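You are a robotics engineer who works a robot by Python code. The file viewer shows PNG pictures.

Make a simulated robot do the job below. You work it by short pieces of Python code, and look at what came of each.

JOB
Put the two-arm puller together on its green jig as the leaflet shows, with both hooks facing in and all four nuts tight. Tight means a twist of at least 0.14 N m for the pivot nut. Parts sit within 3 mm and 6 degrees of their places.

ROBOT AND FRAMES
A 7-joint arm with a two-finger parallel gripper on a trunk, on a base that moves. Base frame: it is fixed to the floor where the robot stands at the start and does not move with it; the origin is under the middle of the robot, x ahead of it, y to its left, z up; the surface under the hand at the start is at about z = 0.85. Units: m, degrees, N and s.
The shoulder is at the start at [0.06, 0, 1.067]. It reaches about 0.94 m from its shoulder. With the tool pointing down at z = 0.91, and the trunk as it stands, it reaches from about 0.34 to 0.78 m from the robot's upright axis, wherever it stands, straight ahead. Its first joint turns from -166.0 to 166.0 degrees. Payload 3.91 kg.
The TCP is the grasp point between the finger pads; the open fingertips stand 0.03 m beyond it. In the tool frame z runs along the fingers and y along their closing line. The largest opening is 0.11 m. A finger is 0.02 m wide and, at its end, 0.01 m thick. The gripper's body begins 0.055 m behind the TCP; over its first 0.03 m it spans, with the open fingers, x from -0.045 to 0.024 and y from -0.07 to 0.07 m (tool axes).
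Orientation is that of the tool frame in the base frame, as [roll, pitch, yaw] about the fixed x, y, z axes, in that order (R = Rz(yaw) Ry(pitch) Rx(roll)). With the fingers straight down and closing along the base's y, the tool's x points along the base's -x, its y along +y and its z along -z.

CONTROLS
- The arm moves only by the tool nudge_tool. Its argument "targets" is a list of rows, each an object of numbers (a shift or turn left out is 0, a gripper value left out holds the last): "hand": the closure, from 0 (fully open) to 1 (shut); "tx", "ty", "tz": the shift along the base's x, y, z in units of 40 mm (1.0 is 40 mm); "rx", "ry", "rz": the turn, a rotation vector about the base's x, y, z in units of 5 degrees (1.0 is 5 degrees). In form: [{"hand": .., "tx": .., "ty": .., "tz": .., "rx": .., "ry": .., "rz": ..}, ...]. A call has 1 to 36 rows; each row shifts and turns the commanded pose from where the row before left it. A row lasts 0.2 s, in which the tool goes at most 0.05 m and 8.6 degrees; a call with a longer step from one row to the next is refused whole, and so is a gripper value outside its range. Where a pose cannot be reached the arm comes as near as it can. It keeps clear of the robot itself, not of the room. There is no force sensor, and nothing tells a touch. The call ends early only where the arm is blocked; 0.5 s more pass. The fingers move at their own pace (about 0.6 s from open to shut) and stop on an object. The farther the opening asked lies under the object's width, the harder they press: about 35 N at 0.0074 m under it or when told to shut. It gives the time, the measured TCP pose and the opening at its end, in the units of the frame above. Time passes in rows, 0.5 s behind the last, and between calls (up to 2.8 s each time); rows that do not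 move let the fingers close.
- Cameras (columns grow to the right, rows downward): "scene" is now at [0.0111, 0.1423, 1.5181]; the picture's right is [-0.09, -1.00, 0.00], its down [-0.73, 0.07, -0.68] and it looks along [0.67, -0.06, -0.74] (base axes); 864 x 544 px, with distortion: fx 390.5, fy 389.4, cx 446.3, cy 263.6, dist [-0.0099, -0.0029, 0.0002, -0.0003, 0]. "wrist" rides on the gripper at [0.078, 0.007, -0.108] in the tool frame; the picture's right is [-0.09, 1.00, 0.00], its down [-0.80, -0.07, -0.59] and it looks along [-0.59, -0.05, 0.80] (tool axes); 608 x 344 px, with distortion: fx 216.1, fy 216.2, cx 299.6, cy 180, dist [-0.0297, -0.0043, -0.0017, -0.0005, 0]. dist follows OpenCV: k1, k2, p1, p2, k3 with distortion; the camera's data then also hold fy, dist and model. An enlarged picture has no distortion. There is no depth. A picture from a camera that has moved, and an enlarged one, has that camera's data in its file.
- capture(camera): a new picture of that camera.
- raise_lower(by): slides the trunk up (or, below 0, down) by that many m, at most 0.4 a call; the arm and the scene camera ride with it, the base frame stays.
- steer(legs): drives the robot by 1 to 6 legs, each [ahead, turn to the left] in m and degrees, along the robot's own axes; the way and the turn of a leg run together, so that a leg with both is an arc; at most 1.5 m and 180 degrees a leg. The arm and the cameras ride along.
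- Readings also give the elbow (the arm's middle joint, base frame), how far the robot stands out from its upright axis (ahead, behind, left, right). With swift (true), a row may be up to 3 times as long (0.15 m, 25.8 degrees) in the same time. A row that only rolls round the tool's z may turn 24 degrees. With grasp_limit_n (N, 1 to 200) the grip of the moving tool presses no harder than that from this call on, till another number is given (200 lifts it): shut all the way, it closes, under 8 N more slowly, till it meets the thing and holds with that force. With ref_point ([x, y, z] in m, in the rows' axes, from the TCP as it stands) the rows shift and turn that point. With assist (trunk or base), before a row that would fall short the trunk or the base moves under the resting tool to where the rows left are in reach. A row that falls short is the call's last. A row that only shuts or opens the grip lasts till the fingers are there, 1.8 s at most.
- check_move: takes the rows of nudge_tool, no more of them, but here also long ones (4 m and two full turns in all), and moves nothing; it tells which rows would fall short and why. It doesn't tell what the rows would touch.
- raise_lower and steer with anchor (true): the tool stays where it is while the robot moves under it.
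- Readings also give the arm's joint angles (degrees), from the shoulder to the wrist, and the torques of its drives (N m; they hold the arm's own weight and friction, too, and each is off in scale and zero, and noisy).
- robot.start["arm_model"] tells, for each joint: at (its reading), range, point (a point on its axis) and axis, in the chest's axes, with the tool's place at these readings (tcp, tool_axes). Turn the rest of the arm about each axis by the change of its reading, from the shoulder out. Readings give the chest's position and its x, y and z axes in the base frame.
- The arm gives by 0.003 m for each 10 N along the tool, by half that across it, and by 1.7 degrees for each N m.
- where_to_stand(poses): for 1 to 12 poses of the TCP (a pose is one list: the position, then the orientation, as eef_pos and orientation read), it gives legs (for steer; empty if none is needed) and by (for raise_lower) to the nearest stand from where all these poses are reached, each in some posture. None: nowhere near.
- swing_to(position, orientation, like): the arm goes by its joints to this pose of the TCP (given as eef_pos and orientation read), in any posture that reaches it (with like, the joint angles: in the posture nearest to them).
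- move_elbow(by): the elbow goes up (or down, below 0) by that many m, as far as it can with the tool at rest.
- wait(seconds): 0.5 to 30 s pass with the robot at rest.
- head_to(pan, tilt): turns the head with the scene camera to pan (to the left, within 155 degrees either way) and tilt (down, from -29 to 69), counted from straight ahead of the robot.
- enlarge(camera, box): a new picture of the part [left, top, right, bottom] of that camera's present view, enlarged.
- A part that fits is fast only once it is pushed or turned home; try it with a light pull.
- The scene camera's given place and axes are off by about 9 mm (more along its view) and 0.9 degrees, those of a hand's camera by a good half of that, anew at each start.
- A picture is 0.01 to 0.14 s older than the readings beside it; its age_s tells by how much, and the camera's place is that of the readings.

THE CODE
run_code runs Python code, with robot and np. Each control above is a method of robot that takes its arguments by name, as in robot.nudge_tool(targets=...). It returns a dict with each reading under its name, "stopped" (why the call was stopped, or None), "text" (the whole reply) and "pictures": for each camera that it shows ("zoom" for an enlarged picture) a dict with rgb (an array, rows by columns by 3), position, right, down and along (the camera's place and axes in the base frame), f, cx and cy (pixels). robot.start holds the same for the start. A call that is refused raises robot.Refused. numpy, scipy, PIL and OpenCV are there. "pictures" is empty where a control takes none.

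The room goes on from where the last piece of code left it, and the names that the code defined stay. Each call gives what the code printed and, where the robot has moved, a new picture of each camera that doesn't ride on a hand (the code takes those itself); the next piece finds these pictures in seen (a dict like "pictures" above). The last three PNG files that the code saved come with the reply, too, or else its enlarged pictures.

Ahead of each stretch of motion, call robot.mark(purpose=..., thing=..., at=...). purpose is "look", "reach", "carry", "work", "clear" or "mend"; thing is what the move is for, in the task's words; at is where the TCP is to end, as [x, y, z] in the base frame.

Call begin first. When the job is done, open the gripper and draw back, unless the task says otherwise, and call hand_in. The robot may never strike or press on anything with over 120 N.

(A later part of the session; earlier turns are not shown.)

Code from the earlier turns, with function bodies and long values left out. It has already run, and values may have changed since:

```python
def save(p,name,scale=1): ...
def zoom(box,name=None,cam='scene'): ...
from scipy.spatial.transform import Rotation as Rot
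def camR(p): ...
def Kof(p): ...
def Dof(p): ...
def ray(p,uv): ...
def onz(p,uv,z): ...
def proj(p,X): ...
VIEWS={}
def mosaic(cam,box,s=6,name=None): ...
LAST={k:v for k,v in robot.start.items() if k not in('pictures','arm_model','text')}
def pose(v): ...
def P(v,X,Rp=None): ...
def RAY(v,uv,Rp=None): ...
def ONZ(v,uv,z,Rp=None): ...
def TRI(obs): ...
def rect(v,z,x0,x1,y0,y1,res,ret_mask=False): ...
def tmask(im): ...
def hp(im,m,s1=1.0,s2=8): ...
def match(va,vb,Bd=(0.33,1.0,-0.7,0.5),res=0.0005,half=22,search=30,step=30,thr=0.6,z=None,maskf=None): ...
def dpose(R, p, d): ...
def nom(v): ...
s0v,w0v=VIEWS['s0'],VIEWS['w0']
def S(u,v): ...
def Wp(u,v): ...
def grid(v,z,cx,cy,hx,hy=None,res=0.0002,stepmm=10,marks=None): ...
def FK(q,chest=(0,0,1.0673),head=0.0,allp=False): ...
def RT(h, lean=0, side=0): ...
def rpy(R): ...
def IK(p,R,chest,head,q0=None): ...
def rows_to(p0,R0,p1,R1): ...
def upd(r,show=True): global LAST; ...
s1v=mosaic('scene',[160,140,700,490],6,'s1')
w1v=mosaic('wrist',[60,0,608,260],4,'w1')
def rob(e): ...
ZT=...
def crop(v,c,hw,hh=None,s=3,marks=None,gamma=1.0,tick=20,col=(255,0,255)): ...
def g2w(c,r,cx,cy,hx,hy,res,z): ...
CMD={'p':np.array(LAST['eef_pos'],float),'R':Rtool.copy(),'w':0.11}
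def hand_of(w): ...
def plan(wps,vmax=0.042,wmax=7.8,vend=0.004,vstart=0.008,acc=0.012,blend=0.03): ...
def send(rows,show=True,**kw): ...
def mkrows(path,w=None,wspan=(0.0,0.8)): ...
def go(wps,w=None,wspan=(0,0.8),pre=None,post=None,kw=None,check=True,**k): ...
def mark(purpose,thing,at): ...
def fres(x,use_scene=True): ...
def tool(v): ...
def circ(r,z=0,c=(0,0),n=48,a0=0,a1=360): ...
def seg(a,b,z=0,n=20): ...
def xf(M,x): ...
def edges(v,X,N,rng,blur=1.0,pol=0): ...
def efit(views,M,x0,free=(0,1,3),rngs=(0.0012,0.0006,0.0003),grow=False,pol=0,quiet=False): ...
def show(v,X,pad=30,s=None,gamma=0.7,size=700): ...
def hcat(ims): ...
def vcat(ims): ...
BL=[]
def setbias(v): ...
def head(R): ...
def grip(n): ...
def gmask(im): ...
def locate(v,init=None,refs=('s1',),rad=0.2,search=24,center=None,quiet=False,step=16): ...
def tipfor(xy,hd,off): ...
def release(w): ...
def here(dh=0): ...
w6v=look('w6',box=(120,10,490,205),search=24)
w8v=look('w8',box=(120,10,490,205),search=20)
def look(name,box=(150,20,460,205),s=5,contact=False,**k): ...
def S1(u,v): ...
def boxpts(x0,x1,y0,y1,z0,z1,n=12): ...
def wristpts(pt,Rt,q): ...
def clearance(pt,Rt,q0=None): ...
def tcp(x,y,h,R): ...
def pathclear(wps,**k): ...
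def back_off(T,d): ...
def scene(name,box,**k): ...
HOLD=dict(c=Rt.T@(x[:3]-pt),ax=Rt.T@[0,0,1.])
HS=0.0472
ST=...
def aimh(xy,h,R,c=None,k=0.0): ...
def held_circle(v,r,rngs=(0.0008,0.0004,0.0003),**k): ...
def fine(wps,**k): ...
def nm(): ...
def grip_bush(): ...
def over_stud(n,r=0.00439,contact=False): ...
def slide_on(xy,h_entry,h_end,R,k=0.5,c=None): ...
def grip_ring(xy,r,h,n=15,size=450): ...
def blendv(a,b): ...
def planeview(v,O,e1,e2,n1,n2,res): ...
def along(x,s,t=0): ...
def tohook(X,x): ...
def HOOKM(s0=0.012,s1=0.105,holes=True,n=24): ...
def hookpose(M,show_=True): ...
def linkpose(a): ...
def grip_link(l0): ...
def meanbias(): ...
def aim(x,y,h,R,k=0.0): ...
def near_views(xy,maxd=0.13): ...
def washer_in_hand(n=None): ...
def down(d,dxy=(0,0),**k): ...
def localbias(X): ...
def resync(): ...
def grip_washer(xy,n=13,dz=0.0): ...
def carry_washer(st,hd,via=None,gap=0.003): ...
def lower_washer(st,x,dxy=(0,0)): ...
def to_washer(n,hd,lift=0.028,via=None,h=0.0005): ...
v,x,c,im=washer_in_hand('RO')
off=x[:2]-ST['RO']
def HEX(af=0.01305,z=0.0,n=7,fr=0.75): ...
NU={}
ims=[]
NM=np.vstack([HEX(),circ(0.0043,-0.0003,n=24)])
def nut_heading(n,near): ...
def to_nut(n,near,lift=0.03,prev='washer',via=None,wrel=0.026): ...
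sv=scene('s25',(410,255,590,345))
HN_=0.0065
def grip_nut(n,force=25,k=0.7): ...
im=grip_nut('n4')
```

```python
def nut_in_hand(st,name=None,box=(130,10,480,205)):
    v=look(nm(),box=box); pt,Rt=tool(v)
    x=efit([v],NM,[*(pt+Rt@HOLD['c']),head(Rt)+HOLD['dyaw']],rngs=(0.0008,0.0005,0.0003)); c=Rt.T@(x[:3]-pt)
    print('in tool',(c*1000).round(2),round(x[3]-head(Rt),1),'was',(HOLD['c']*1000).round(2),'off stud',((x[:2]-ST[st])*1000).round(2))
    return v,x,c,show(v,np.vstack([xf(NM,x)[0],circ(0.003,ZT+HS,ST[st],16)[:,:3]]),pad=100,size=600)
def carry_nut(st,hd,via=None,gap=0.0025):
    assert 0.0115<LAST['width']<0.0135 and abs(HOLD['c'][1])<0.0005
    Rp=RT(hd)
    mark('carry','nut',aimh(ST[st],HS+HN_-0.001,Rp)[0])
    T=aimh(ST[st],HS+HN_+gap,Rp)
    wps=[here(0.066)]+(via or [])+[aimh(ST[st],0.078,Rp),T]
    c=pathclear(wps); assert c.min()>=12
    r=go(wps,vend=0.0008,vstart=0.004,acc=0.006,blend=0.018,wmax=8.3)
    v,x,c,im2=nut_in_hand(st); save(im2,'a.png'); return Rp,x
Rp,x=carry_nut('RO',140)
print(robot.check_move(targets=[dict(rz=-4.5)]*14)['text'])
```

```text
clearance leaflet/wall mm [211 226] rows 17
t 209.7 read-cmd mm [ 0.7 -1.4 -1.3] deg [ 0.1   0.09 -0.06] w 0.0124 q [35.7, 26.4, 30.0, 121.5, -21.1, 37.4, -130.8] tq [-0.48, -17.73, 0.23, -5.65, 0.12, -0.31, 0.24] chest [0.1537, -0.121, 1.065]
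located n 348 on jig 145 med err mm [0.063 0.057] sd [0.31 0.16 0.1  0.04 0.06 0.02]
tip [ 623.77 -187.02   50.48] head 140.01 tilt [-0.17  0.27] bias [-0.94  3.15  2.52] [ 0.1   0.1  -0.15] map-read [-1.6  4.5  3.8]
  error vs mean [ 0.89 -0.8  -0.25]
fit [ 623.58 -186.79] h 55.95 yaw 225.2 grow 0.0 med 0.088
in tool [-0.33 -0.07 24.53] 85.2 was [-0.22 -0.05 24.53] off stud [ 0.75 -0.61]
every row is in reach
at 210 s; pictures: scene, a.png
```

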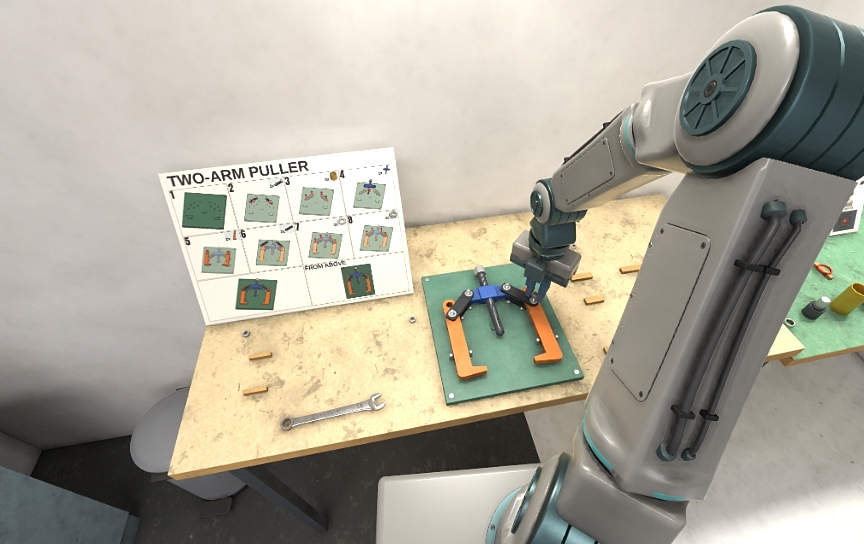

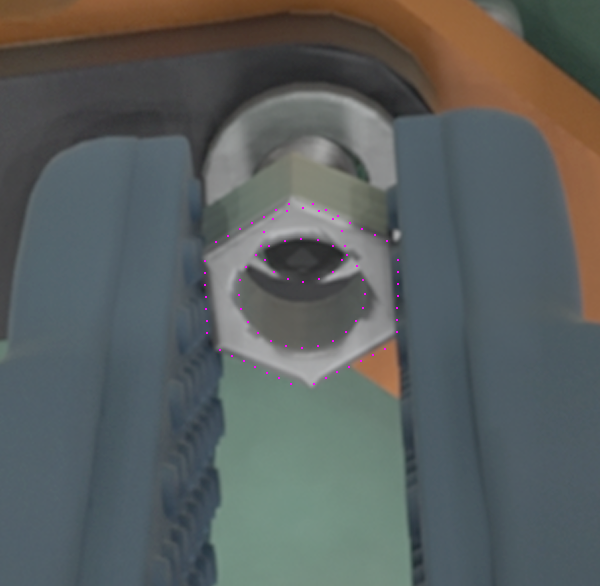

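```python
def nut_in_hand(st,box=(130,10,480,205),wt=1.0):
    v=look(nm(),box=box); pt,Rt=tool(v); BL[-1]['wt']=wt
    x=np.r_[pt+Rt@HOLD['c'],head(Rt)+HOLD['dyaw']]
    print('nut (if fixed in hand) top h',round((x[2]-ZT)*1000,2),'off stud',((x[:2]-ST[st])*1000).round(2))
    return v,x,show(v,np.vstack([xf(NM,x)[0],circ(0.003,ZT+HS,ST[st],16)[:,:3]]),pad=100,size=600)
down(0.001,(-0.0005,0.00045),vmax=0.001,vend=0.0007,vstart=0.0007)
v,x,im=nut_in_hand('RO'); ims=[im]; off=x[:2]-ST['RO']
if np.linalg.norm(off)<0.0009:
    down(x[2]-ZT-(HS+HN_-0.0025),-off*0.4,vmax=0.0012,vend=0.0008,vstart=0.0008)
    v,x,im=nut_in_hand('RO',wt=0.2); ims.append(im)
save(hcat(ims),'a.png')
```

```text
t 210.5 read-cmd mm [ 1.7 -0.9 -1.4] deg [ 0.31  0.18 -0.16] w 0.0124 q [35.6, 26.6, 30.0, 121.5, -21.2, 37.3, -130.7] tq [-0.75, -17.16, -0.15, -5.57, 0.1, -0.34, 0.2] chest [0.1539, -0.1211, 1.065]
located n 345 on jig 143 med err mm [0.057 0.037] sd [0.3  0.15 0.09 0.04 0.06 0.02]
tip [ 624.06 -187.05   49.36] head 140.0 tilt [-0.18  0.23] bias [-0.15  2.69  2.4 ] [ 0.06  0.11 -0.15] map-read [-1.8  3.6  3.8]
  error vs mean [ 1.55 -1.14 -0.33]
nut (if fixed in hand) top h 54.83 off stud [ 1.11 -0.71]
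at 210 s; pictures: scene, a.png
```

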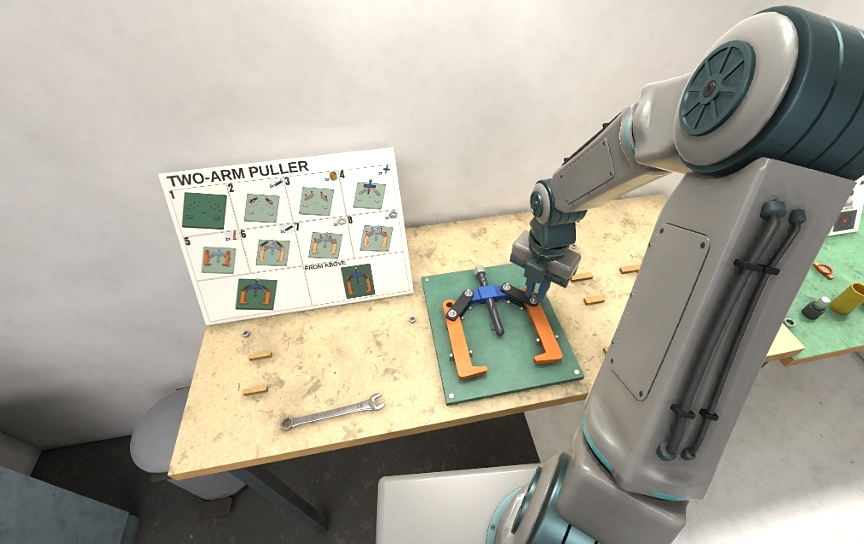

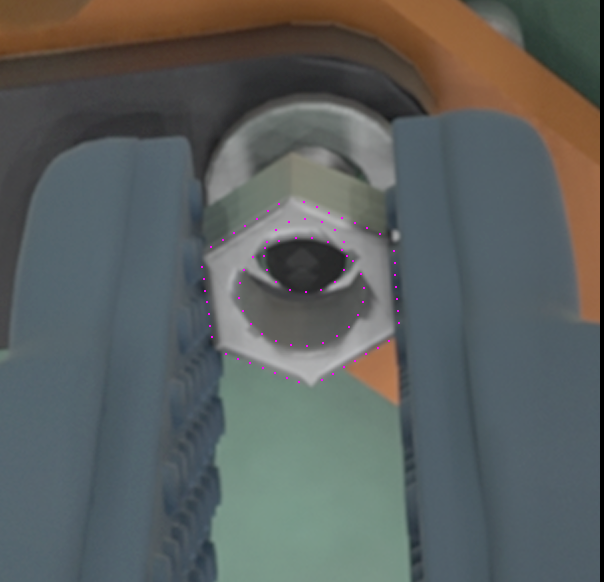

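```python
down(0.0003,(-0.0007,0.00045),vmax=0.001,vend=0.0005,vstart=0.0005)
v,x,im=nut_in_hand('RO'); ims=[im]; off=x[:2]-ST['RO']
if np.linalg.norm(off)<0.0008:
    down(x[2]-ZT-(HS+HN_-0.0025),-off*0.3,vmax=0.0012,vend=0.0008,vstart=0.0008)
    v,x,im=nut_in_hand('RO',wt=0.2); ims.append(im)
save(hcat(ims),'a.png')
```

```text
t 210.9 read-cmd mm [ 0.9 -1.7 -2.5] deg [ 0.1   0.09 -0.16] w 0.0124 q [35.6, 26.5, 30.0, 121.7, -21.2, 37.2, -130.7] tq [-0.02, -17.6, 0.17, -5.81, 0.15, -0.19, 0.13] chest [0.1538, -0.121, 1.065]
located n 335 on jig 136 med err mm [0.055 0.053] sd [0.33 0.16 0.1  0.04 0.06 0.02]
tip [ 622.91 -186.94   49.23] head 140.0 tilt [-0.18  0.25] bias [-0.6   2.34  2.57] [ 0.08  0.11 -0.15] map-read [-1.5  4.   5.1]
  error vs mean [ 0.9  -1.34 -0.12]
nut (if fixed in hand) top h 54.7 off stud [-0.04 -0.61]
t 211.9 read-cmd mm [ 1.6 -0.5 -1.1] deg [ 0.09  0.23 -0.15] w 0.0124 q [35.3, 26.7, 29.8, 121.7, -21.4, 36.9, -130.3] tq [-0.73, -17.34, 0.09, -5.2, 0.11, -0.25, 0.25] chest [0.1539, -0.1211, 1.065]
located n 332 on jig 139 med err mm [0.049 0.046] sd [0.3  0.16 0.1  0.04 0.06 0.02]
tip [ 623.18 -185.93   46.79] head 140.01 tilt [-0.21  0.26] bias [-0.32  3.16  3.63] [ 0.09  0.14 -0.15] map-read [-1.9  3.6  4.8]
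  error vs mean [ 1.06 -0.36  0.97]
nut (if fixed in hand) top h 52.26 off stud [0.23 0.4 ]
at 212 s; pictures: scene, a.png
```

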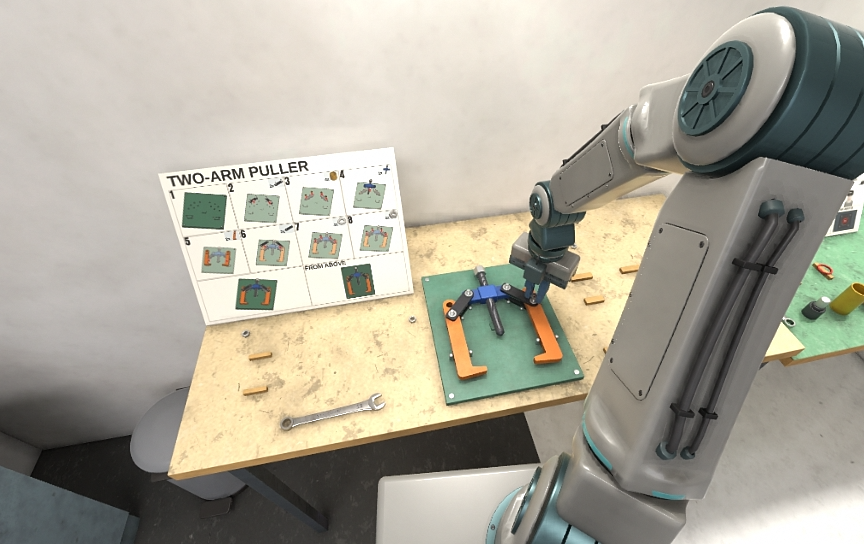

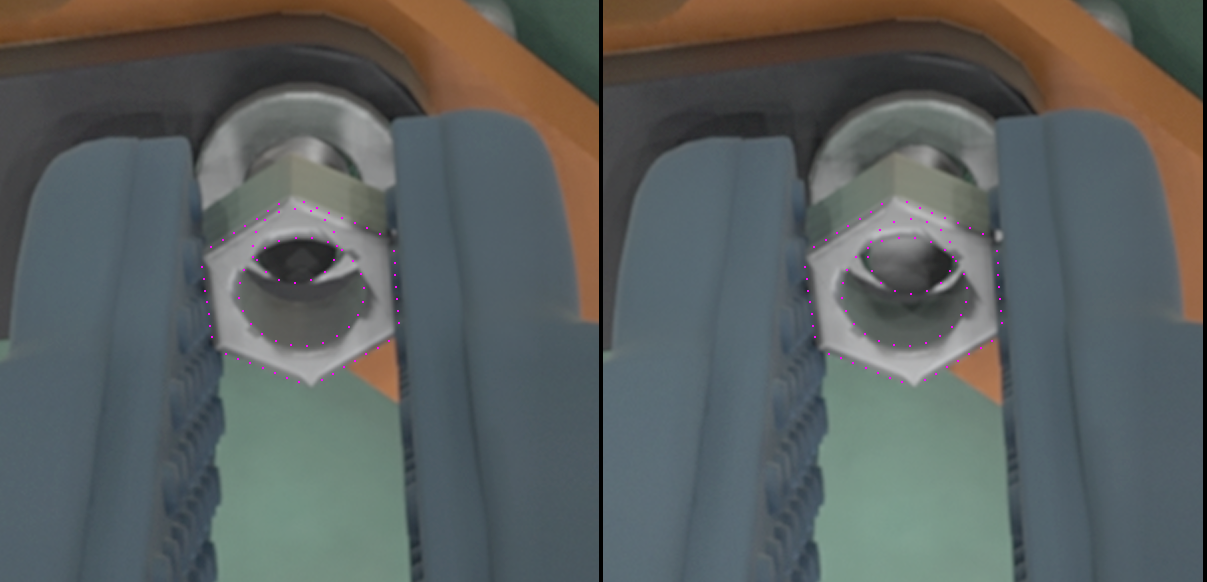

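```python
def rollrows(deg,step=22.0,ease=True):
    """deg<0: clockwise seen from above; about the tool's own axis"""
    for n in range(1,60):
        k=np.arange(n); v=np.minimum(np.minimum(8+8*k,6+8*k[::-1]),step) if ease else np.full(n,step)
        if v.sum()>=abs(deg): break
    v=v*deg/v.sum(); ax=-CMD['R'][:,2]; rows=[]
    for a in v:
        w=ax*a; rows.append(dict(rx=float(w[0]/5),ry=float(w[1]/5),rz=float(w[2]/5)))
    CMD['R']=Rot.from_rotvec(ax*deg,degrees=True).as_matrix()@CMD['R']
    return rows
def shift(d):
    d=np.array(d,float); CMD['p']=CMD['p']+d; return [dict(tx=float(d[0]/0.04),ty=float(d[1]/0.04),tz=float(d[2]/0.04))]
mark('work','nut on the right outer stud',CMD['p']+[0,0,-0.008])
send(shift([0,0,-0.001])+rollrows(-140,step=16))
v,x,im=nut_in_hand('RO',wt=0.1); save(im,'a.png')
```

```text
t 214.4 read-cmd mm [ 1.6 -0.1 -1.6] deg [-0.07 -0.07 -0.16] w 0.0124 q [6.3, 24.0, -4.6, 122.0, 3.6, 34.2, -13.0] tq [-0.8, -17.46, -2.29, -5.36, 0.14, -0.23, 0.17] chest [0.1539, -0.121, 1.065]
located n 315 on jig 61 med err mm [0.041 0.028] sd [0.3  0.16 0.09 0.04 0.07 0.02]
tip [ 622.86 -185.75   45.03] head -0.07 tilt [-0.04  0.13] bias [-0.73  3.41  2.87] [-0.04 -0.03 -0.23] map-read [-2.3  3.5  4.5]
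  error vs mean [ 0.63 -0.1   0.19]
nut (if fixed in hand) top h 50.5 off stud [0.25 0.36]
at 214 s; pictures: scene, a.png
```

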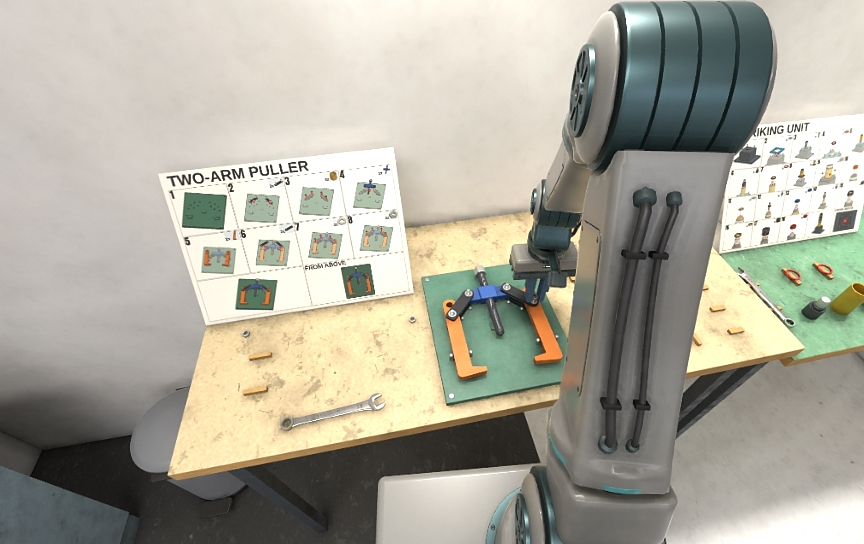

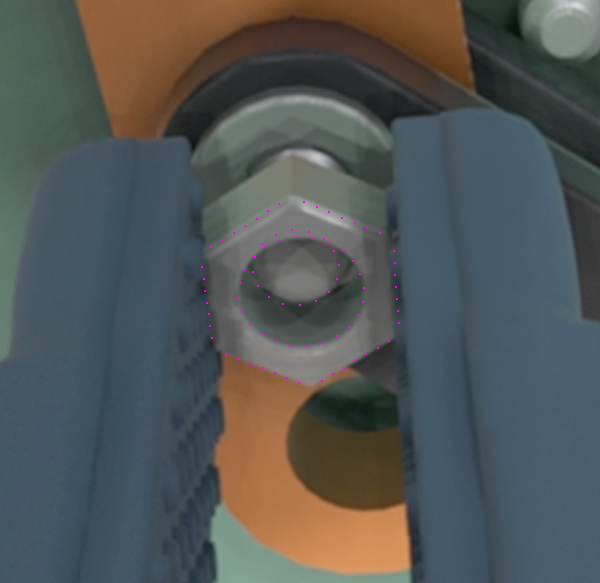

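```python
down(0.002,vmax=0.001,vend=0.0007,vstart=0.0007)
v,x,im=nut_in_hand('RO',wt=0.1); save(im,'a.png')
```

```text
t 215.4 read-cmd mm [ 0.7 -0.3 -0.9] deg [-0.07 -0.17 -0.06] w 0.0124 q [6.4, 24.1, -4.5, 122.2, 3.6, 33.7, -13.1] tq [-0.28, -18.03, -1.88, -4.53, 0.15, 0.15, 0.2] chest [0.1539, -0.1211, 1.065]
located n 307 on jig 55 med err mm [0.04  0.037] sd [0.3  0.18 0.1  0.05 0.07 0.02]
tip [ 622.37 -185.68   43.6 ] head 0.1 tilt [0.09 0.11] bias [-1.29  3.49  3.44] [-0.06 -0.17 -0.06] map-read [-2.   3.8  4.4]
  error vs mean [ 0.06 -0.02  0.77]
nut (if fixed in hand) top h 49.07 off stud [-0.25  0.43]
at 215 s; pictures: scene, a.png
```

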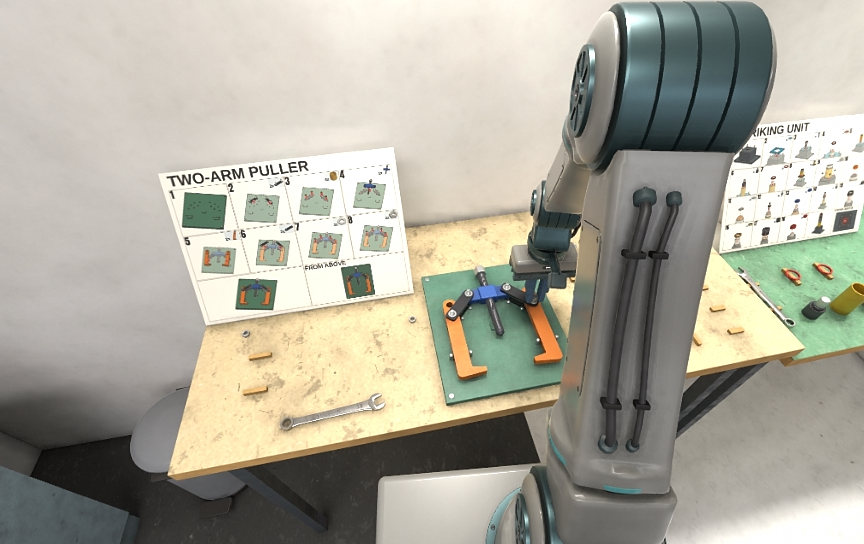

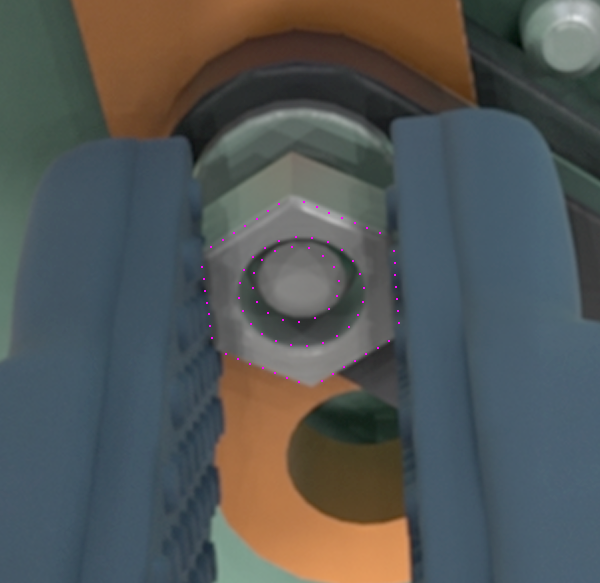

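```python
down(0.0015,vmax=0.001,vend=0.0007,vstart=0.0007)
v,x,im=nut_in_hand('RO',wt=0.1); save(im,'a.png')
```

```text
t 216.0 read-cmd mm [ 0.7 -0.3  0.6] deg [-0.07 -0.07 -0.06] w 0.0124 q [6.4, 24.2, -4.5, 122.1, 3.6, 33.8, -13.1] tq [-0.29, -17.07, -1.93, -4.51, 0.21, -0.28, 0.12] chest [0.1537, -0.121, 1.065]
located n 312 on jig 60 med err mm [0.052 0.028] sd [0.3  0.18 0.1  0.05 0.07 0.02]
tip [ 622.33 -185.68   43.56] head 0.09 tilt [0.02 0.13] bias [-1.29  3.48  4.9 ] [-0.04 -0.1  -0.06] map-read [-2.   3.7  4.3]
  error vs mean [ 0.06 -0.03  2.21]
nut (if fixed in hand) top h 49.03 off stud [-0.29  0.43]
at 216 s; pictures: scene, a.png
```

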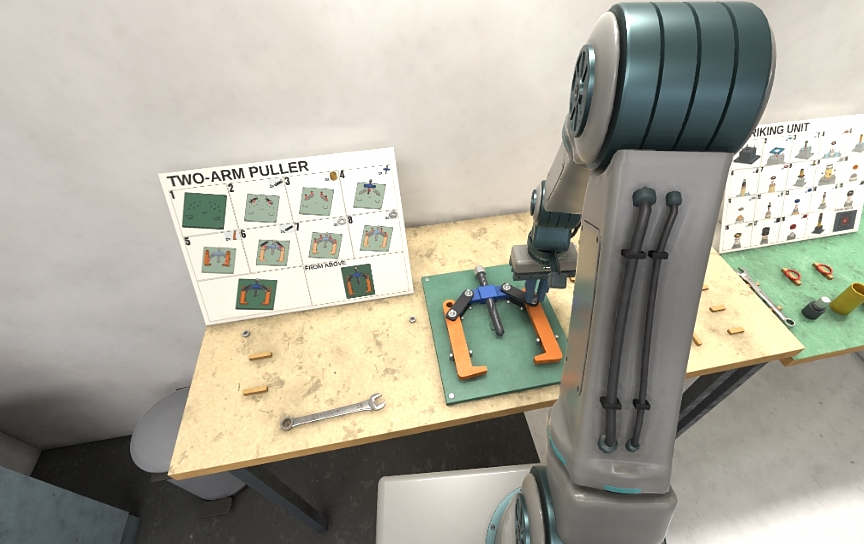

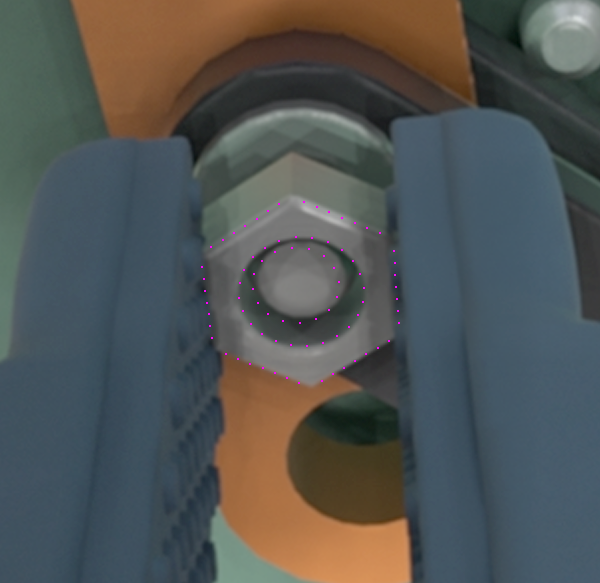

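```python
send(rollrows(-180,step=18))
v,x,im=nut_in_hand('RO',wt=0.05); save(im,'a.png')
```

```text
t 218.8 read-cmd mm [ 1.5 -0.9 -1. ] deg [-0.07  0.33  0.05] w 0.0124 q [-30.5, 34.1, -50.1, 121.8, 39.6, 42.6, 134.4] tq [0.59, -16.92, -5.46, -5.13, 0.45, -0.6, 0.21] chest [0.1535, -0.1208, 1.0649]
located n 392 on jig 71 med err mm [0.051 0.046] sd [0.28 0.17 0.1  0.04 0.06 0.02]
tip [ 622.46 -185.77   42.97] head -179.74 tilt [-0.42  0.16] bias [-0.94  3.38  4.31] [-0.01  0.35  0.1 ] map-read [-2.4  4.2  5.3]
  error vs mean [ 0.41 -0.13  1.58]
nut (if fixed in hand) top h 48.44 off stud [-0.56  0.44]
at 219 s; pictures: scene, a.png
```

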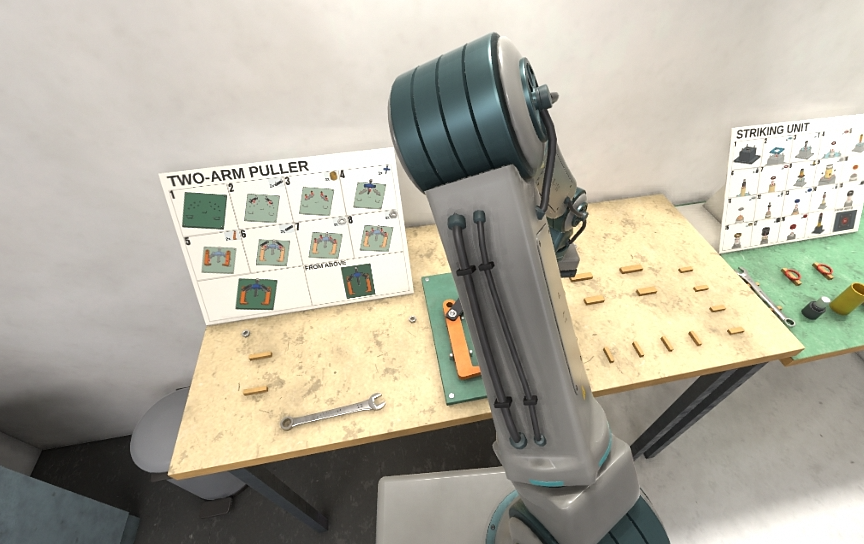

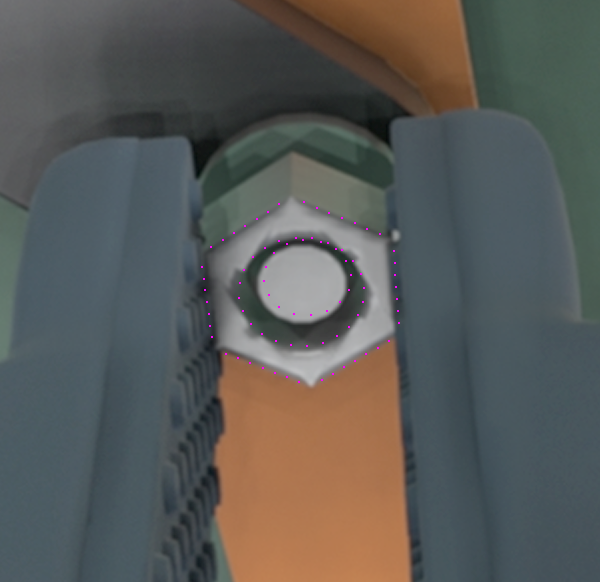

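```python
def merge(row,extra):
    r=dict(row); 
    for k_,v_ in extra[0].items(): r[k_]=r.get(k_,0)+v_
    return r
def regrip(deg,d=(0,0,0),force=25,w=0.022):
    rows=release(w); rr=rollrows(deg,step=23)
    if np.linalg.norm(d)>0: rr[0]=merge(rr[0],shift(d))
    CMD['w']=0
    return send(rows+rr+[dict(hand=1.0)],grasp_limit_n=force)
def turn(deg,dz=-0.001,step=22):
    rr=rollrows(-deg,step=step)
    if dz: rr[0]=merge(rr[0],shift([0,0,dz]))
    return send(rr)
def nutlook(st,show_=True):
    v=look(nm(),box=(150,20,460,205)); pt,Rt=tool(v); BL[-1]['wt']=0.02
    s=efit([v],circ(0.003),[*ST[st],ZT+0.0471,0],free=(0,1),rngs=(0.0008,0.0004,0.0003),quiet=True)
    print('stud moved',((s[:2]-ST[st])*1000).round(2))
    return v,s,show(v,circ(0.003,ZT+0.0471,s[:2],16)[:,:3],pad=160,size=450)
regrip(300,(0.0005,-0.0004,0.0023))
v,s,im=nutlook('RO'); ims=[im]
assert 0.0118<LAST['width']<0.013 and not LAST['stopped']
turn(300)
v,s,im=nutlook('RO'); ims.append(im); save(hcat(ims),'a.png')
```

```text
t 224.0 read-cmd mm [ 1.1 -1.3 -1.5] deg [ 0.26  0.18 -0.16] w 0.0124 q [31.7, 26.2, 25.1, 121.6, -17.8, 35.9, -113.8] tq [-0.43, -17.42, -0.18, -5.43, 0.17, -0.25, 0.18] chest [0.1538, -0.1211, 1.0648]
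located n 190 on jig 127 med err mm [0.046 0.061] sd [0.81 0.47 0.24 0.11 0.14 0.06]
tip [ 623.58 -187.21   44.72] head 119.94 tilt [-0.3   0.49] bias [-0.38  2.16  3.76] [ 0.32  0.23 -0.21] map-read [-1.5  3.4  5.3]
  error vs mean [ 0.96 -1.34  1.01]
stud moved [-0.21  0.72]
t 227.6 read-cmd mm [ 2.1 -0.6 -0.3] deg [0.33 0.23 0.04] w 0.0124 q [-30.3, 33.9, -49.9, 121.6, 39.5, 42.7, 134.5] tq [-0.31, -16.71, -6.42, -4.88, -0.01, -0.11, 0.14] chest [0.154, -0.1208, 1.0646]
located n 309 on jig 55 med err mm [0.034 0.035] sd [0.34 0.2  0.12 0.05 0.07 0.02]
tip [ 624.2  -185.87   43.63] head -179.73 tilt [-0.39  0.35] bias [0.29 3.57 3.67] [0.18 0.32 0.11] map-read [-1.8  4.1  4. ]
  error vs mean [1.62 0.07 0.92]
stud moved [-0.55  0.36]
at 228 s; pictures: scene, a.png
```

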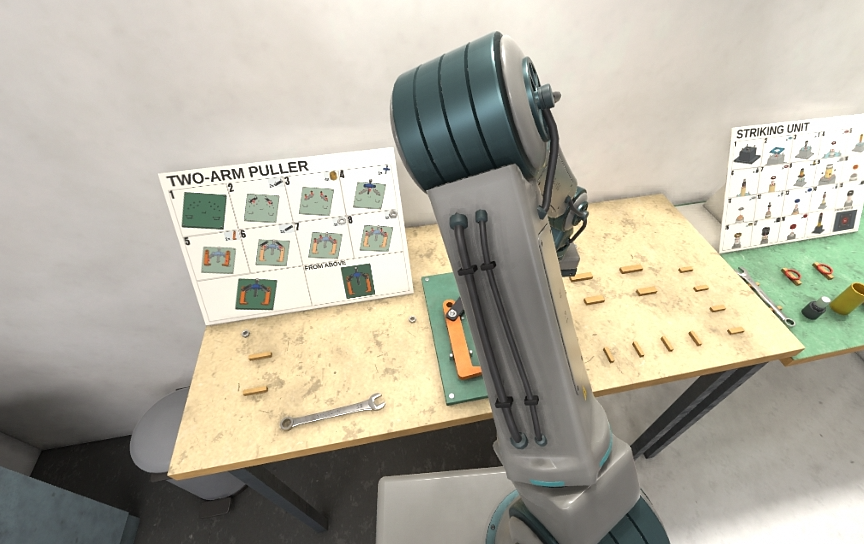

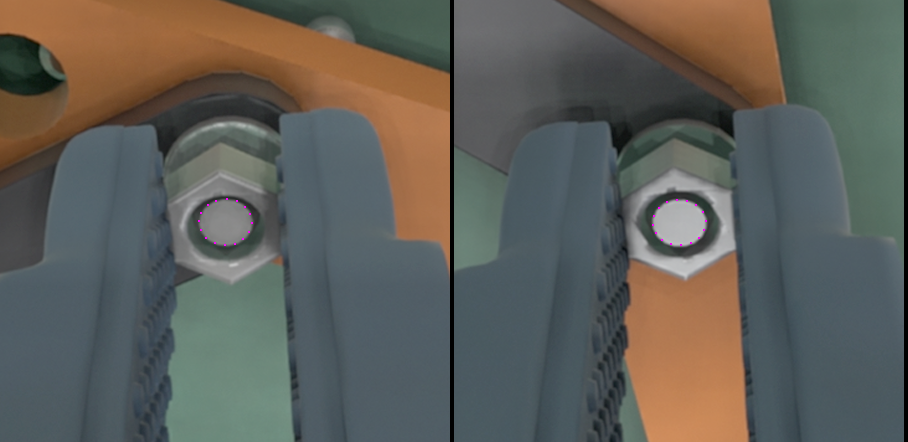

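```python
def nutlook(st):
    v=look(nm(),box=(150,20,460,205)); pt,Rt=tool(v); BL[-1]['wt']=0.02
    s=efit([v],circ(0.003),[*ST[st],ZT+0.0471,0],free=(0,1),rngs=(0.0008,0.0004,0.0003),quiet=True)
    print('  stud moved',((s[:2]-ST[st])*1000).round(2),'stud in tool',(Rt.T@(s[:3]-pt)*1000).round(2))
    return v,s,show(v,circ(0.003,ZT+0.0471,s[:2],16)[:,:3],pad=160,size=450)
regrip(300,(-0.0007,0.0011,-0.0008))
v,s,im=nutlook('RO'); ims=[im]
assert 0.0118<LAST['width']<0.013 and not LAST['stopped']
turn(300)
v,s,im=nutlook('RO'); ims.append(im); save(hcat(ims),'a.png')
```

```text
t 232.7 read-cmd mm [ 1.2 -0.5 -1.9] deg [ 0.08  0.3  -0.25] w 0.0124 q [31.3, 26.3, 25.1, 121.9, -18.5, 35.7, -112.7] tq [-0.68, -17.29, 0.04, -5.78, 0.26, -0.25, 0.19] chest [0.1538, -0.1211, 1.0646]
located n 167 on jig 113 med err mm [0.064 0.082] sd [1.31 0.55 0.28 0.12 0.22 0.09]
tip [ 622.18 -185.26   42.38] head 119.9 tilt [-0.3   0.13] bias [-1.07  3.2   3.22] [-0.04  0.23 -0.25] map-read [-2.3  3.7  5.2]
  error vs mean [ 0.26 -0.3   0.47]
  stud moved [-0.41  0.62] stud in tool [ 0.35 -0.04 25.28]
t 236.7 read-cmd mm [ 1.1 -0.8 -0.9] deg [-0.17  0.23 -0.05] w 0.0124 q [-30.9, 34.2, -50.3, 122.1, 40.1, 42.1, 134.3] tq [-0.16, -18.72, -6.38, -5.97, 0.2, -0.25, 0.14] chest [0.1539, -0.121, 1.0651]
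located n 291 on jig 51 med err mm [0.059 0.039] sd [0.39 0.23 0.13 0.06 0.08 0.03]
tip [ 622.18 -184.92   41.41] head -179.98 tilt [-0.36  0.02] bias [-1.05  3.59  3.26] [-0.15  0.28 -0.14] map-read [-2.1  4.4  4.2]
  error vs mean [0.28 0.09 0.51]
  stud moved [ 0.09 -0.43] stud in tool [ 0.72  1.68 24.31]
at 237 s; pictures: scene, a.png
```

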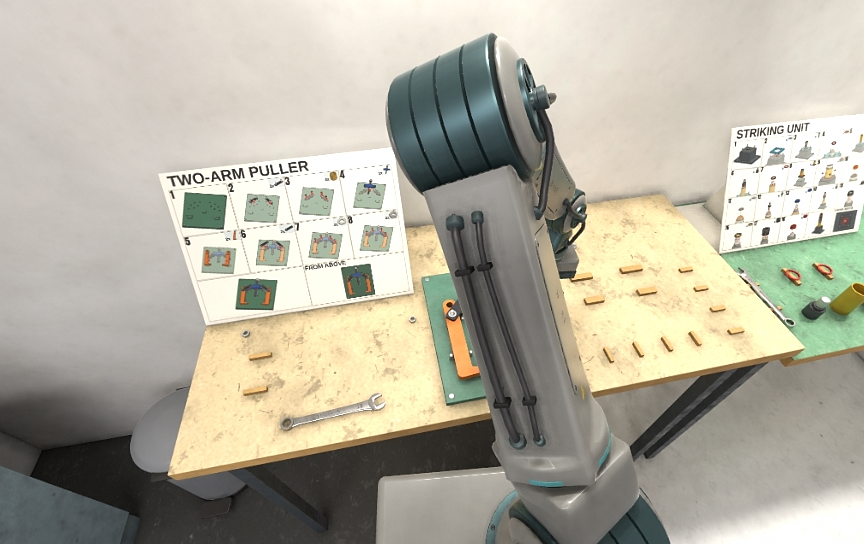

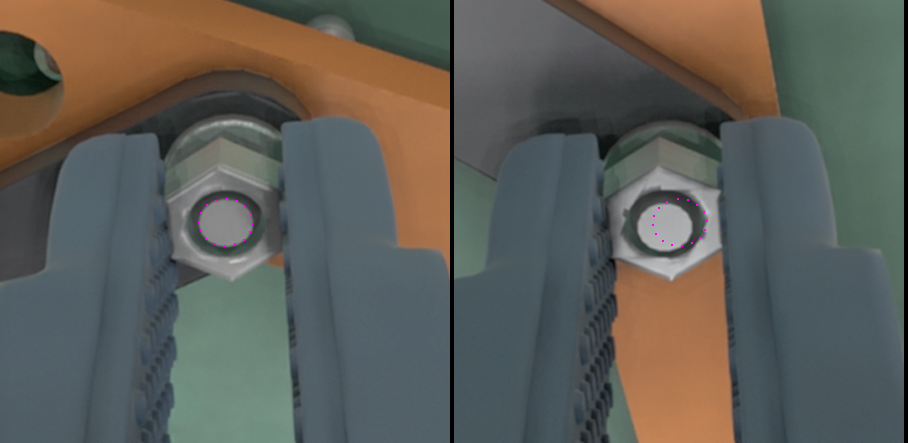

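```python
def nutlook(st):
    v=look(nm(),box=(150,20,460,205)); pt,Rt=tool(v); BL[-1]['wt']=0.02
    c=Rt.T@(np.r_[ST[st],ZT+0.0471]-pt); c[1]=0; best=None
    for dx in (-0.0015,0,0.0015):
        s=efit([v],circ(0.003),[*(pt+Rt@(c+[dx,0,0]))[:2],ZT+0.0471,0],free=(0,1),rngs=(0.0008,0.0004,0.0003),quiet=True)
        g=np.percentile(edges(v,*xf(circ(0.003),s),0.0002)[1],25)
        if best is None or g>best[0]: best=(g,s)
    s=best[1]
    print('  stud moved',((s[:2]-ST[st])*1000).round(2),'stud in tool',(Rt.T@(s[:3]-pt)*1000).round(2))
    return v,s,show(v,circ(0.003,ZT+0.0471,s[:2],16)[:,:3],pad=160,size=450)
regrip(300,(0.0003,-0.0005,0.0))
v,s,im=nutlook('RO'); ims=[im]
assert 0.0118<LAST['width']<0.013 and not LAST['stopped']
turn(300)
v,s,im=nutlook('RO'); ims.append(im)
regrip(300,(0,0,0.0003),force=200)
v,s,im=nutlook('RO'); ims.append(im); save(hcat(ims),'a.png')
sv=scene('s26',(480,265,570,330)); save(sv,'b.png',1.5)
```

```text
t 242.4 read-cmd mm [ 0.4 -1.9 -0. ] deg [ 0.13  0.21 -0.25] w 0.0124 q [31.3, 26.5, 25.0, 121.8, -18.5, 35.7, -112.7] tq [-0.96, -15.8, -0.56, -4.96, 0.07, -0.38, 0.25] chest [0.1537, -0.121, 1.0651]
located n 160 on jig 108 med err mm [0.062 0.079] sd [1.47 0.7  0.34 0.16 0.24 0.1 ]
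tip [ 622.81 -185.44   42.51] head 119.8 tilt [-0.28  0.24] bias [-0.76  3.46  4.35] [ 0.07  0.21 -0.36] map-read [-1.1  5.3  4.4]
  error vs mean [ 0.57 -0.04  1.59]
  stud moved [-0.35  1.46] stud in tool [-0.81 -0.06 25.41]
t 246.0 read-cmd mm [ 0.8 -2.1 -0.1] deg [ 0.23 -0.07 -0.36] w 0.0124 q [-30.9, 34.6, -50.8, 122.0, 41.3, 42.5, 133.4] tq [0.2, -15.76, -6.52, -3.47, -0.34, -0.19, 0.12] chest [0.1538, -0.1208, 1.0654]
located n 288 on jig 41 med err mm [0.034 0.031] sd [0.36 0.22 0.12 0.06 0.08 0.02]
tip [ 623.27 -185.55   41.45] head 179.75 tilt [-0.03  0.33] bias [-0.43  3.31  4.29] [ 0.16 -0.04 -0.4 ] map-read [-1.2  5.4  4.4]
  error vs mean [ 0.89 -0.19  1.53]
  stud moved [-0.29  0.72] stud in tool [-0.73 -0.12 24.35]
t 250.5 read-cmd mm [ 0.8 -2.  -0.5] deg [ 0.36  0.01 -0.16] w 0.0121 q [31.3, 26.6, 24.8, 121.9, -18.1, 35.3, -113.4] tq [-0.11, -17.31, -1.12, -6.01, -0.08, -0.3, 0.27] chest [0.1537, -0.1209, 1.0654]
located n 162 on jig 109 med err mm [0.053 0.074] sd [1.04 0.48 0.26 0.11 0.17 0.07]
tip [ 623.04 -185.53   41.39] head 120.07 tilt [-0.16  0.45] bias [-0.59  3.26  3.93] [ 0.29  0.09 -0.09] map-read [-1.4  5.2  4.5]
  error vs mean [ 0.73 -0.24  1.15]
  stud moved [0.19 0.83] stud in tool [-0.22 -0.08 24.29]
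located n 164 on jig 73 med err mm [0.036 0.041] sd [0.28 0.33 0.14 0.29 0.25 0.08]
at 251 s; pictures: scene, a.png, b.png
```

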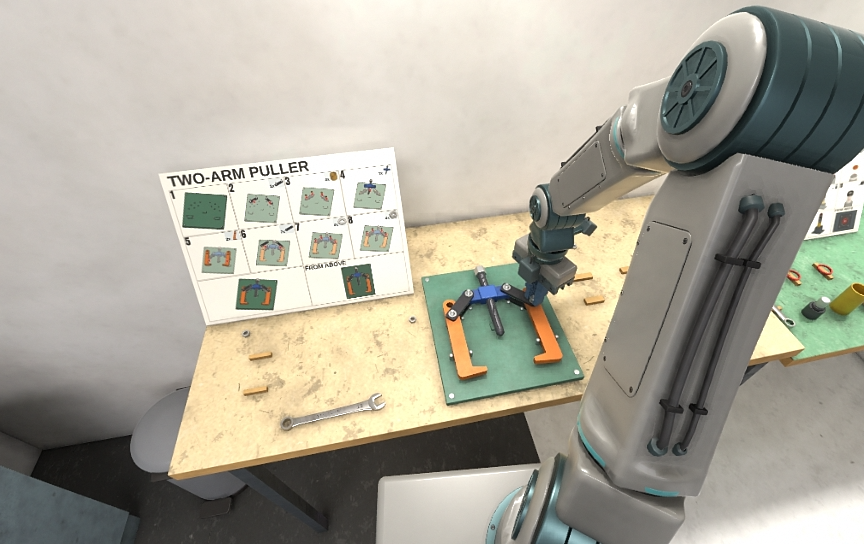

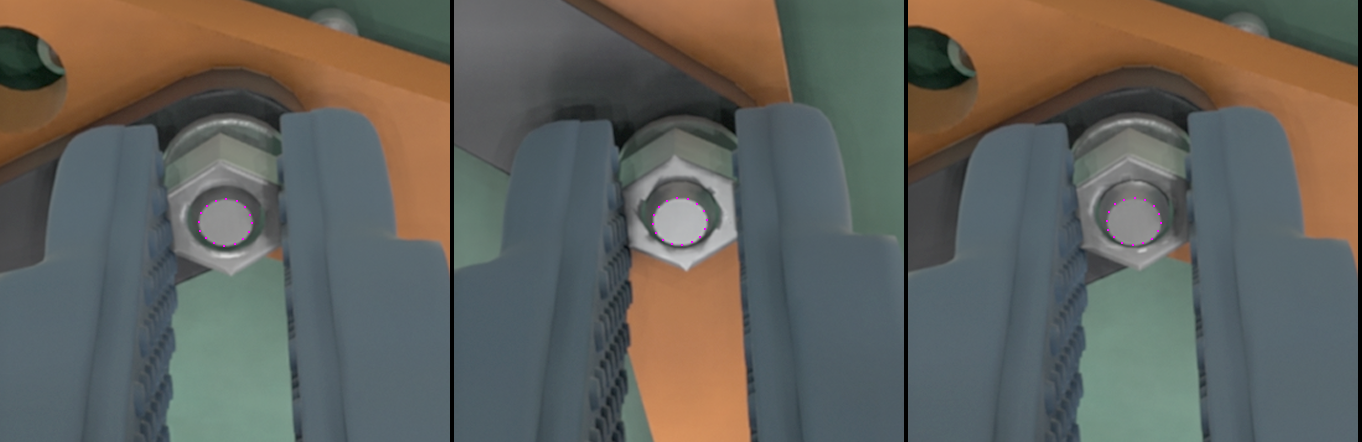

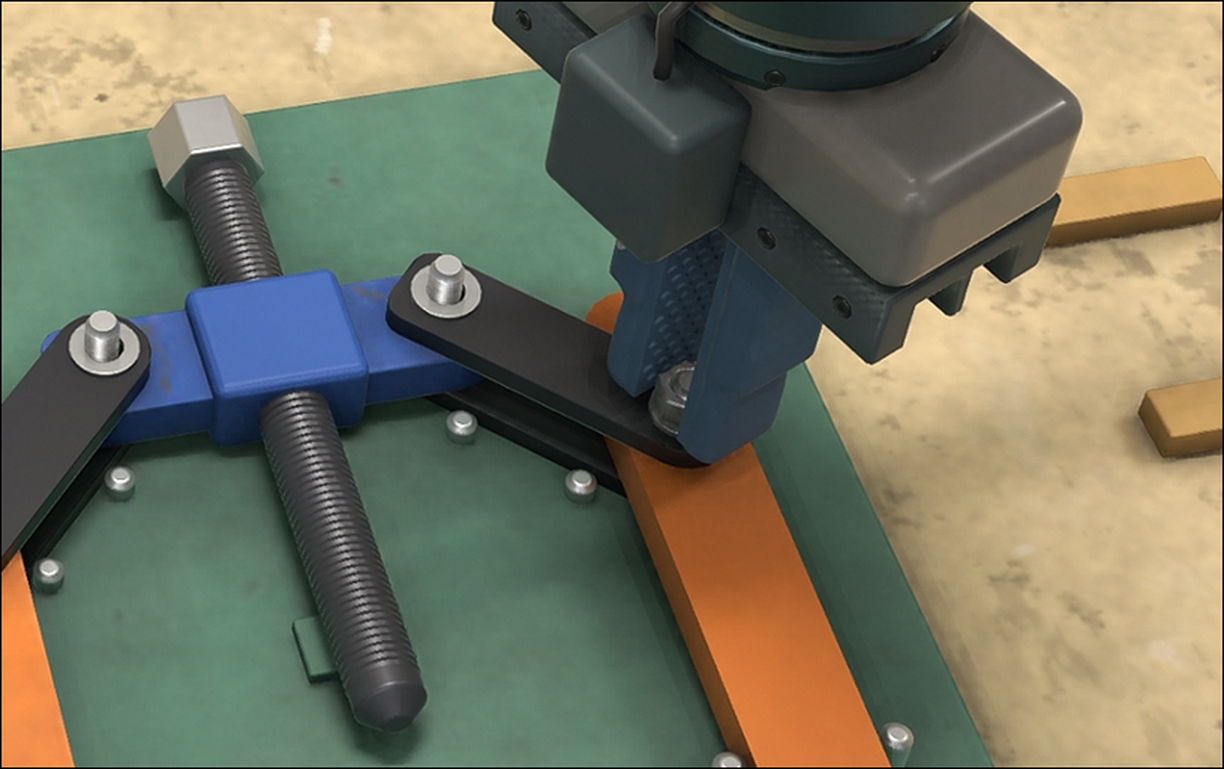

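```python
def tq7(): return LAST['joint torques'][6]
def yawerr():
    Rr=Rot.from_euler('xyz',LAST['orientation'],degrees=True).as_matrix(); return round(Rot.from_matrix(Rr@CMD['R'].T).as_rotvec(degrees=True)[2],2)
turn(170,dz=-0.0006); tot=170
print(tot,tq7(),yawerr(),LAST['width'])
while tot<310 and tq7()<0.36 and LAST['width']<0.0127 and not LAST['stopped']:
    send(rollrows(-20,step=10,ease=False),show=False); tot+=20
    print(tot,tq7(),yawerr(),LAST['width'],LAST['joint angles'][6],LAST['eef_pos'])
v,s,im=nutlook('RO'); save(im,'a.png')
```

```text
t 253.0 read-cmd mm [ 0.5 -1.6 -0.4] deg [-0.21 -0.49 -0.55] w 0.0121 q [-6.0, 25.5, -19.1, 122.4, 14.5, 33.8, 27.4] tq [0.29, -16.02, -3.88, -4.32, -0.01, 0.23, 0.16] chest [0.1538, -0.121, 1.0652]
170 0.16 -0.55 0.0121
190 0.23 -0.26 0.0121 43.8 [0.6244, -0.1906, 0.92]
210 0.19 0.04 0.0121 60.3 [0.6242, -0.1901, 0.92]
230 0.19 -0.05 0.0121 76.7 [0.6242, -0.1901, 0.9199]
250 0.2 -0.15 0.0121 93.0 [0.6242, -0.1901, 0.9199]
270 0.14 -0.05 0.0121 109.3 [0.6242, -0.1901, 0.9198]
290 0.2 -0.05 0.0121 125.5 [0.6241, -0.1901, 0.9197]
310 0.2 0.04 0.0121 141.8 [0.6241, -0.1901, 0.9197]
located n 261 on jig 50 med err mm [0.031 0.033] sd [0.37 0.26 0.15 0.06 0.08 0.03]
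tip [ 622.77 -185.96   40.39] head 170.21 tilt [-0.29  0.16] bias [-0.8   2.99  3.53] [-0.01  0.22  0.06] map-read [-1.2  4.1  4.4]
  error vs mean [ 0.52 -0.51  0.75]
  stud moved [-0.23  0.32] stud in tool [-0.21 -0.09 23.29]
at 259 s; pictures: scene, a.png
```

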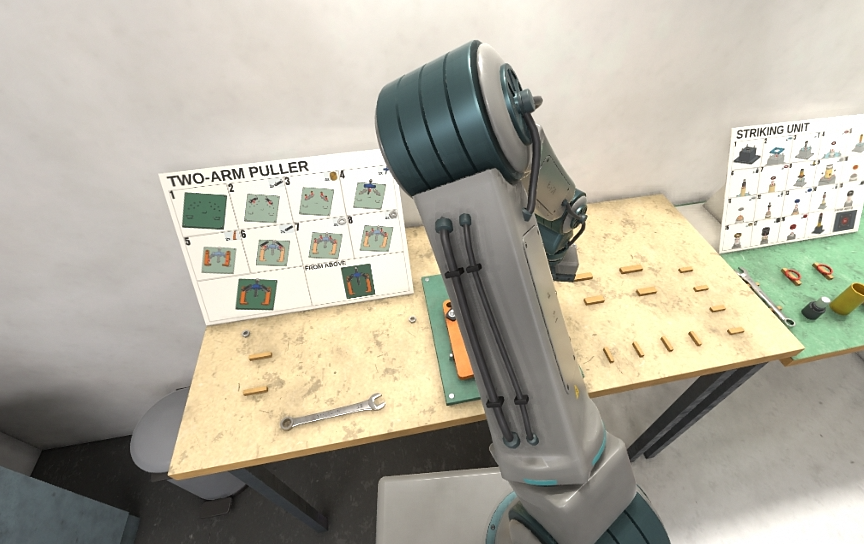

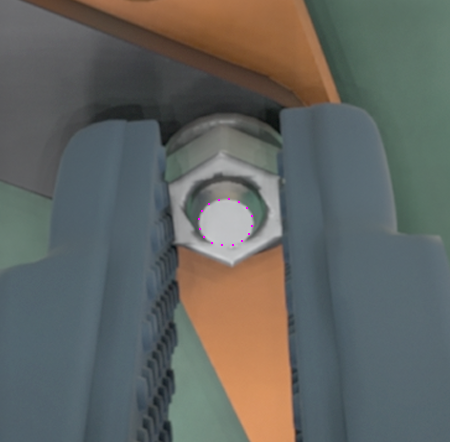

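```python
regrip(240,(0.0002,0,0.0),force=200)
v,s,im=nutlook('RO'); ims=[im]; tot=0
while tot<200 and tq7()<0.36 and LAST['width']<0.0127 and not LAST['stopped']:
    send(rollrows(-16,step=8,ease=False),show=False); tot+=16
    print(tot,tq7(),yawerr(),LAST['width'],LAST['joint angles'][6],LAST['eef_pos'])
v,s,im=nutlook('RO'); ims.append(im); save(hcat(ims),'a.png')
```

```text
t 262.6 read-cmd mm [ 2.8 -1.1 -0.7] deg [-0.16 -0.21  0.24] w 0.0121 q [16.3, 24.8, 7.3, 121.9, -5.5, 33.6, -54.9] tq [-0.02, -18.49, -1.3, -4.94, 0.23, -0.28, 0.11] chest [0.1538, -0.1211, 1.0652]
located n 247 on jig 91 med err mm [0.04  0.042] sd [0.46 0.27 0.14 0.07 0.09 0.03]
tip [ 623.45 -186.     40.49] head 50.23 tilt [-0.04  0.05] bias [-0.44  3.    3.63] [-0.12 -0.03  0.07] map-read [-3.2  4.1  4.4]
  error vs mean [ 0.86 -0.49  0.85]
  stud moved [ 0.42 -0.17] stud in tool [ 0.39 -0.07 23.39]
16 0.22 0.14 0.0121 -42.1 [0.6267, -0.1903, 0.9197]
32 0.19 -0.06 0.0121 -28.3 [0.6267, -0.1903, 0.9197]
48 0.22 0.14 0.0121 -16.3 [0.6264, -0.1899, 0.9197]
64 0.33 0.34 0.0121 -3.1 [0.6263, -0.1898, 0.9196]
80 0.5 0.54 0.0122 10.1 [0.6229, -0.1878, 0.92]
located n 202 on jig 52 med err mm [0.044 0.033] sd [0.66 0.31 0.11 0.08 0.14 0.03]
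tip [ 622.59 -184.7    40.39] head -29.45 tilt [0.03 0.01] bias [-1.35  4.32  3.53] [-0.16 -0.11  0.4 ] map-read [-0.3  3.1  4.1]
  error vs mean [-0.04  0.83  0.74]
  stud moved [-0.67  1.64] stud in tool [ 0.45 -0.07 23.29]
at 266 s; pictures: scene, a.png
```

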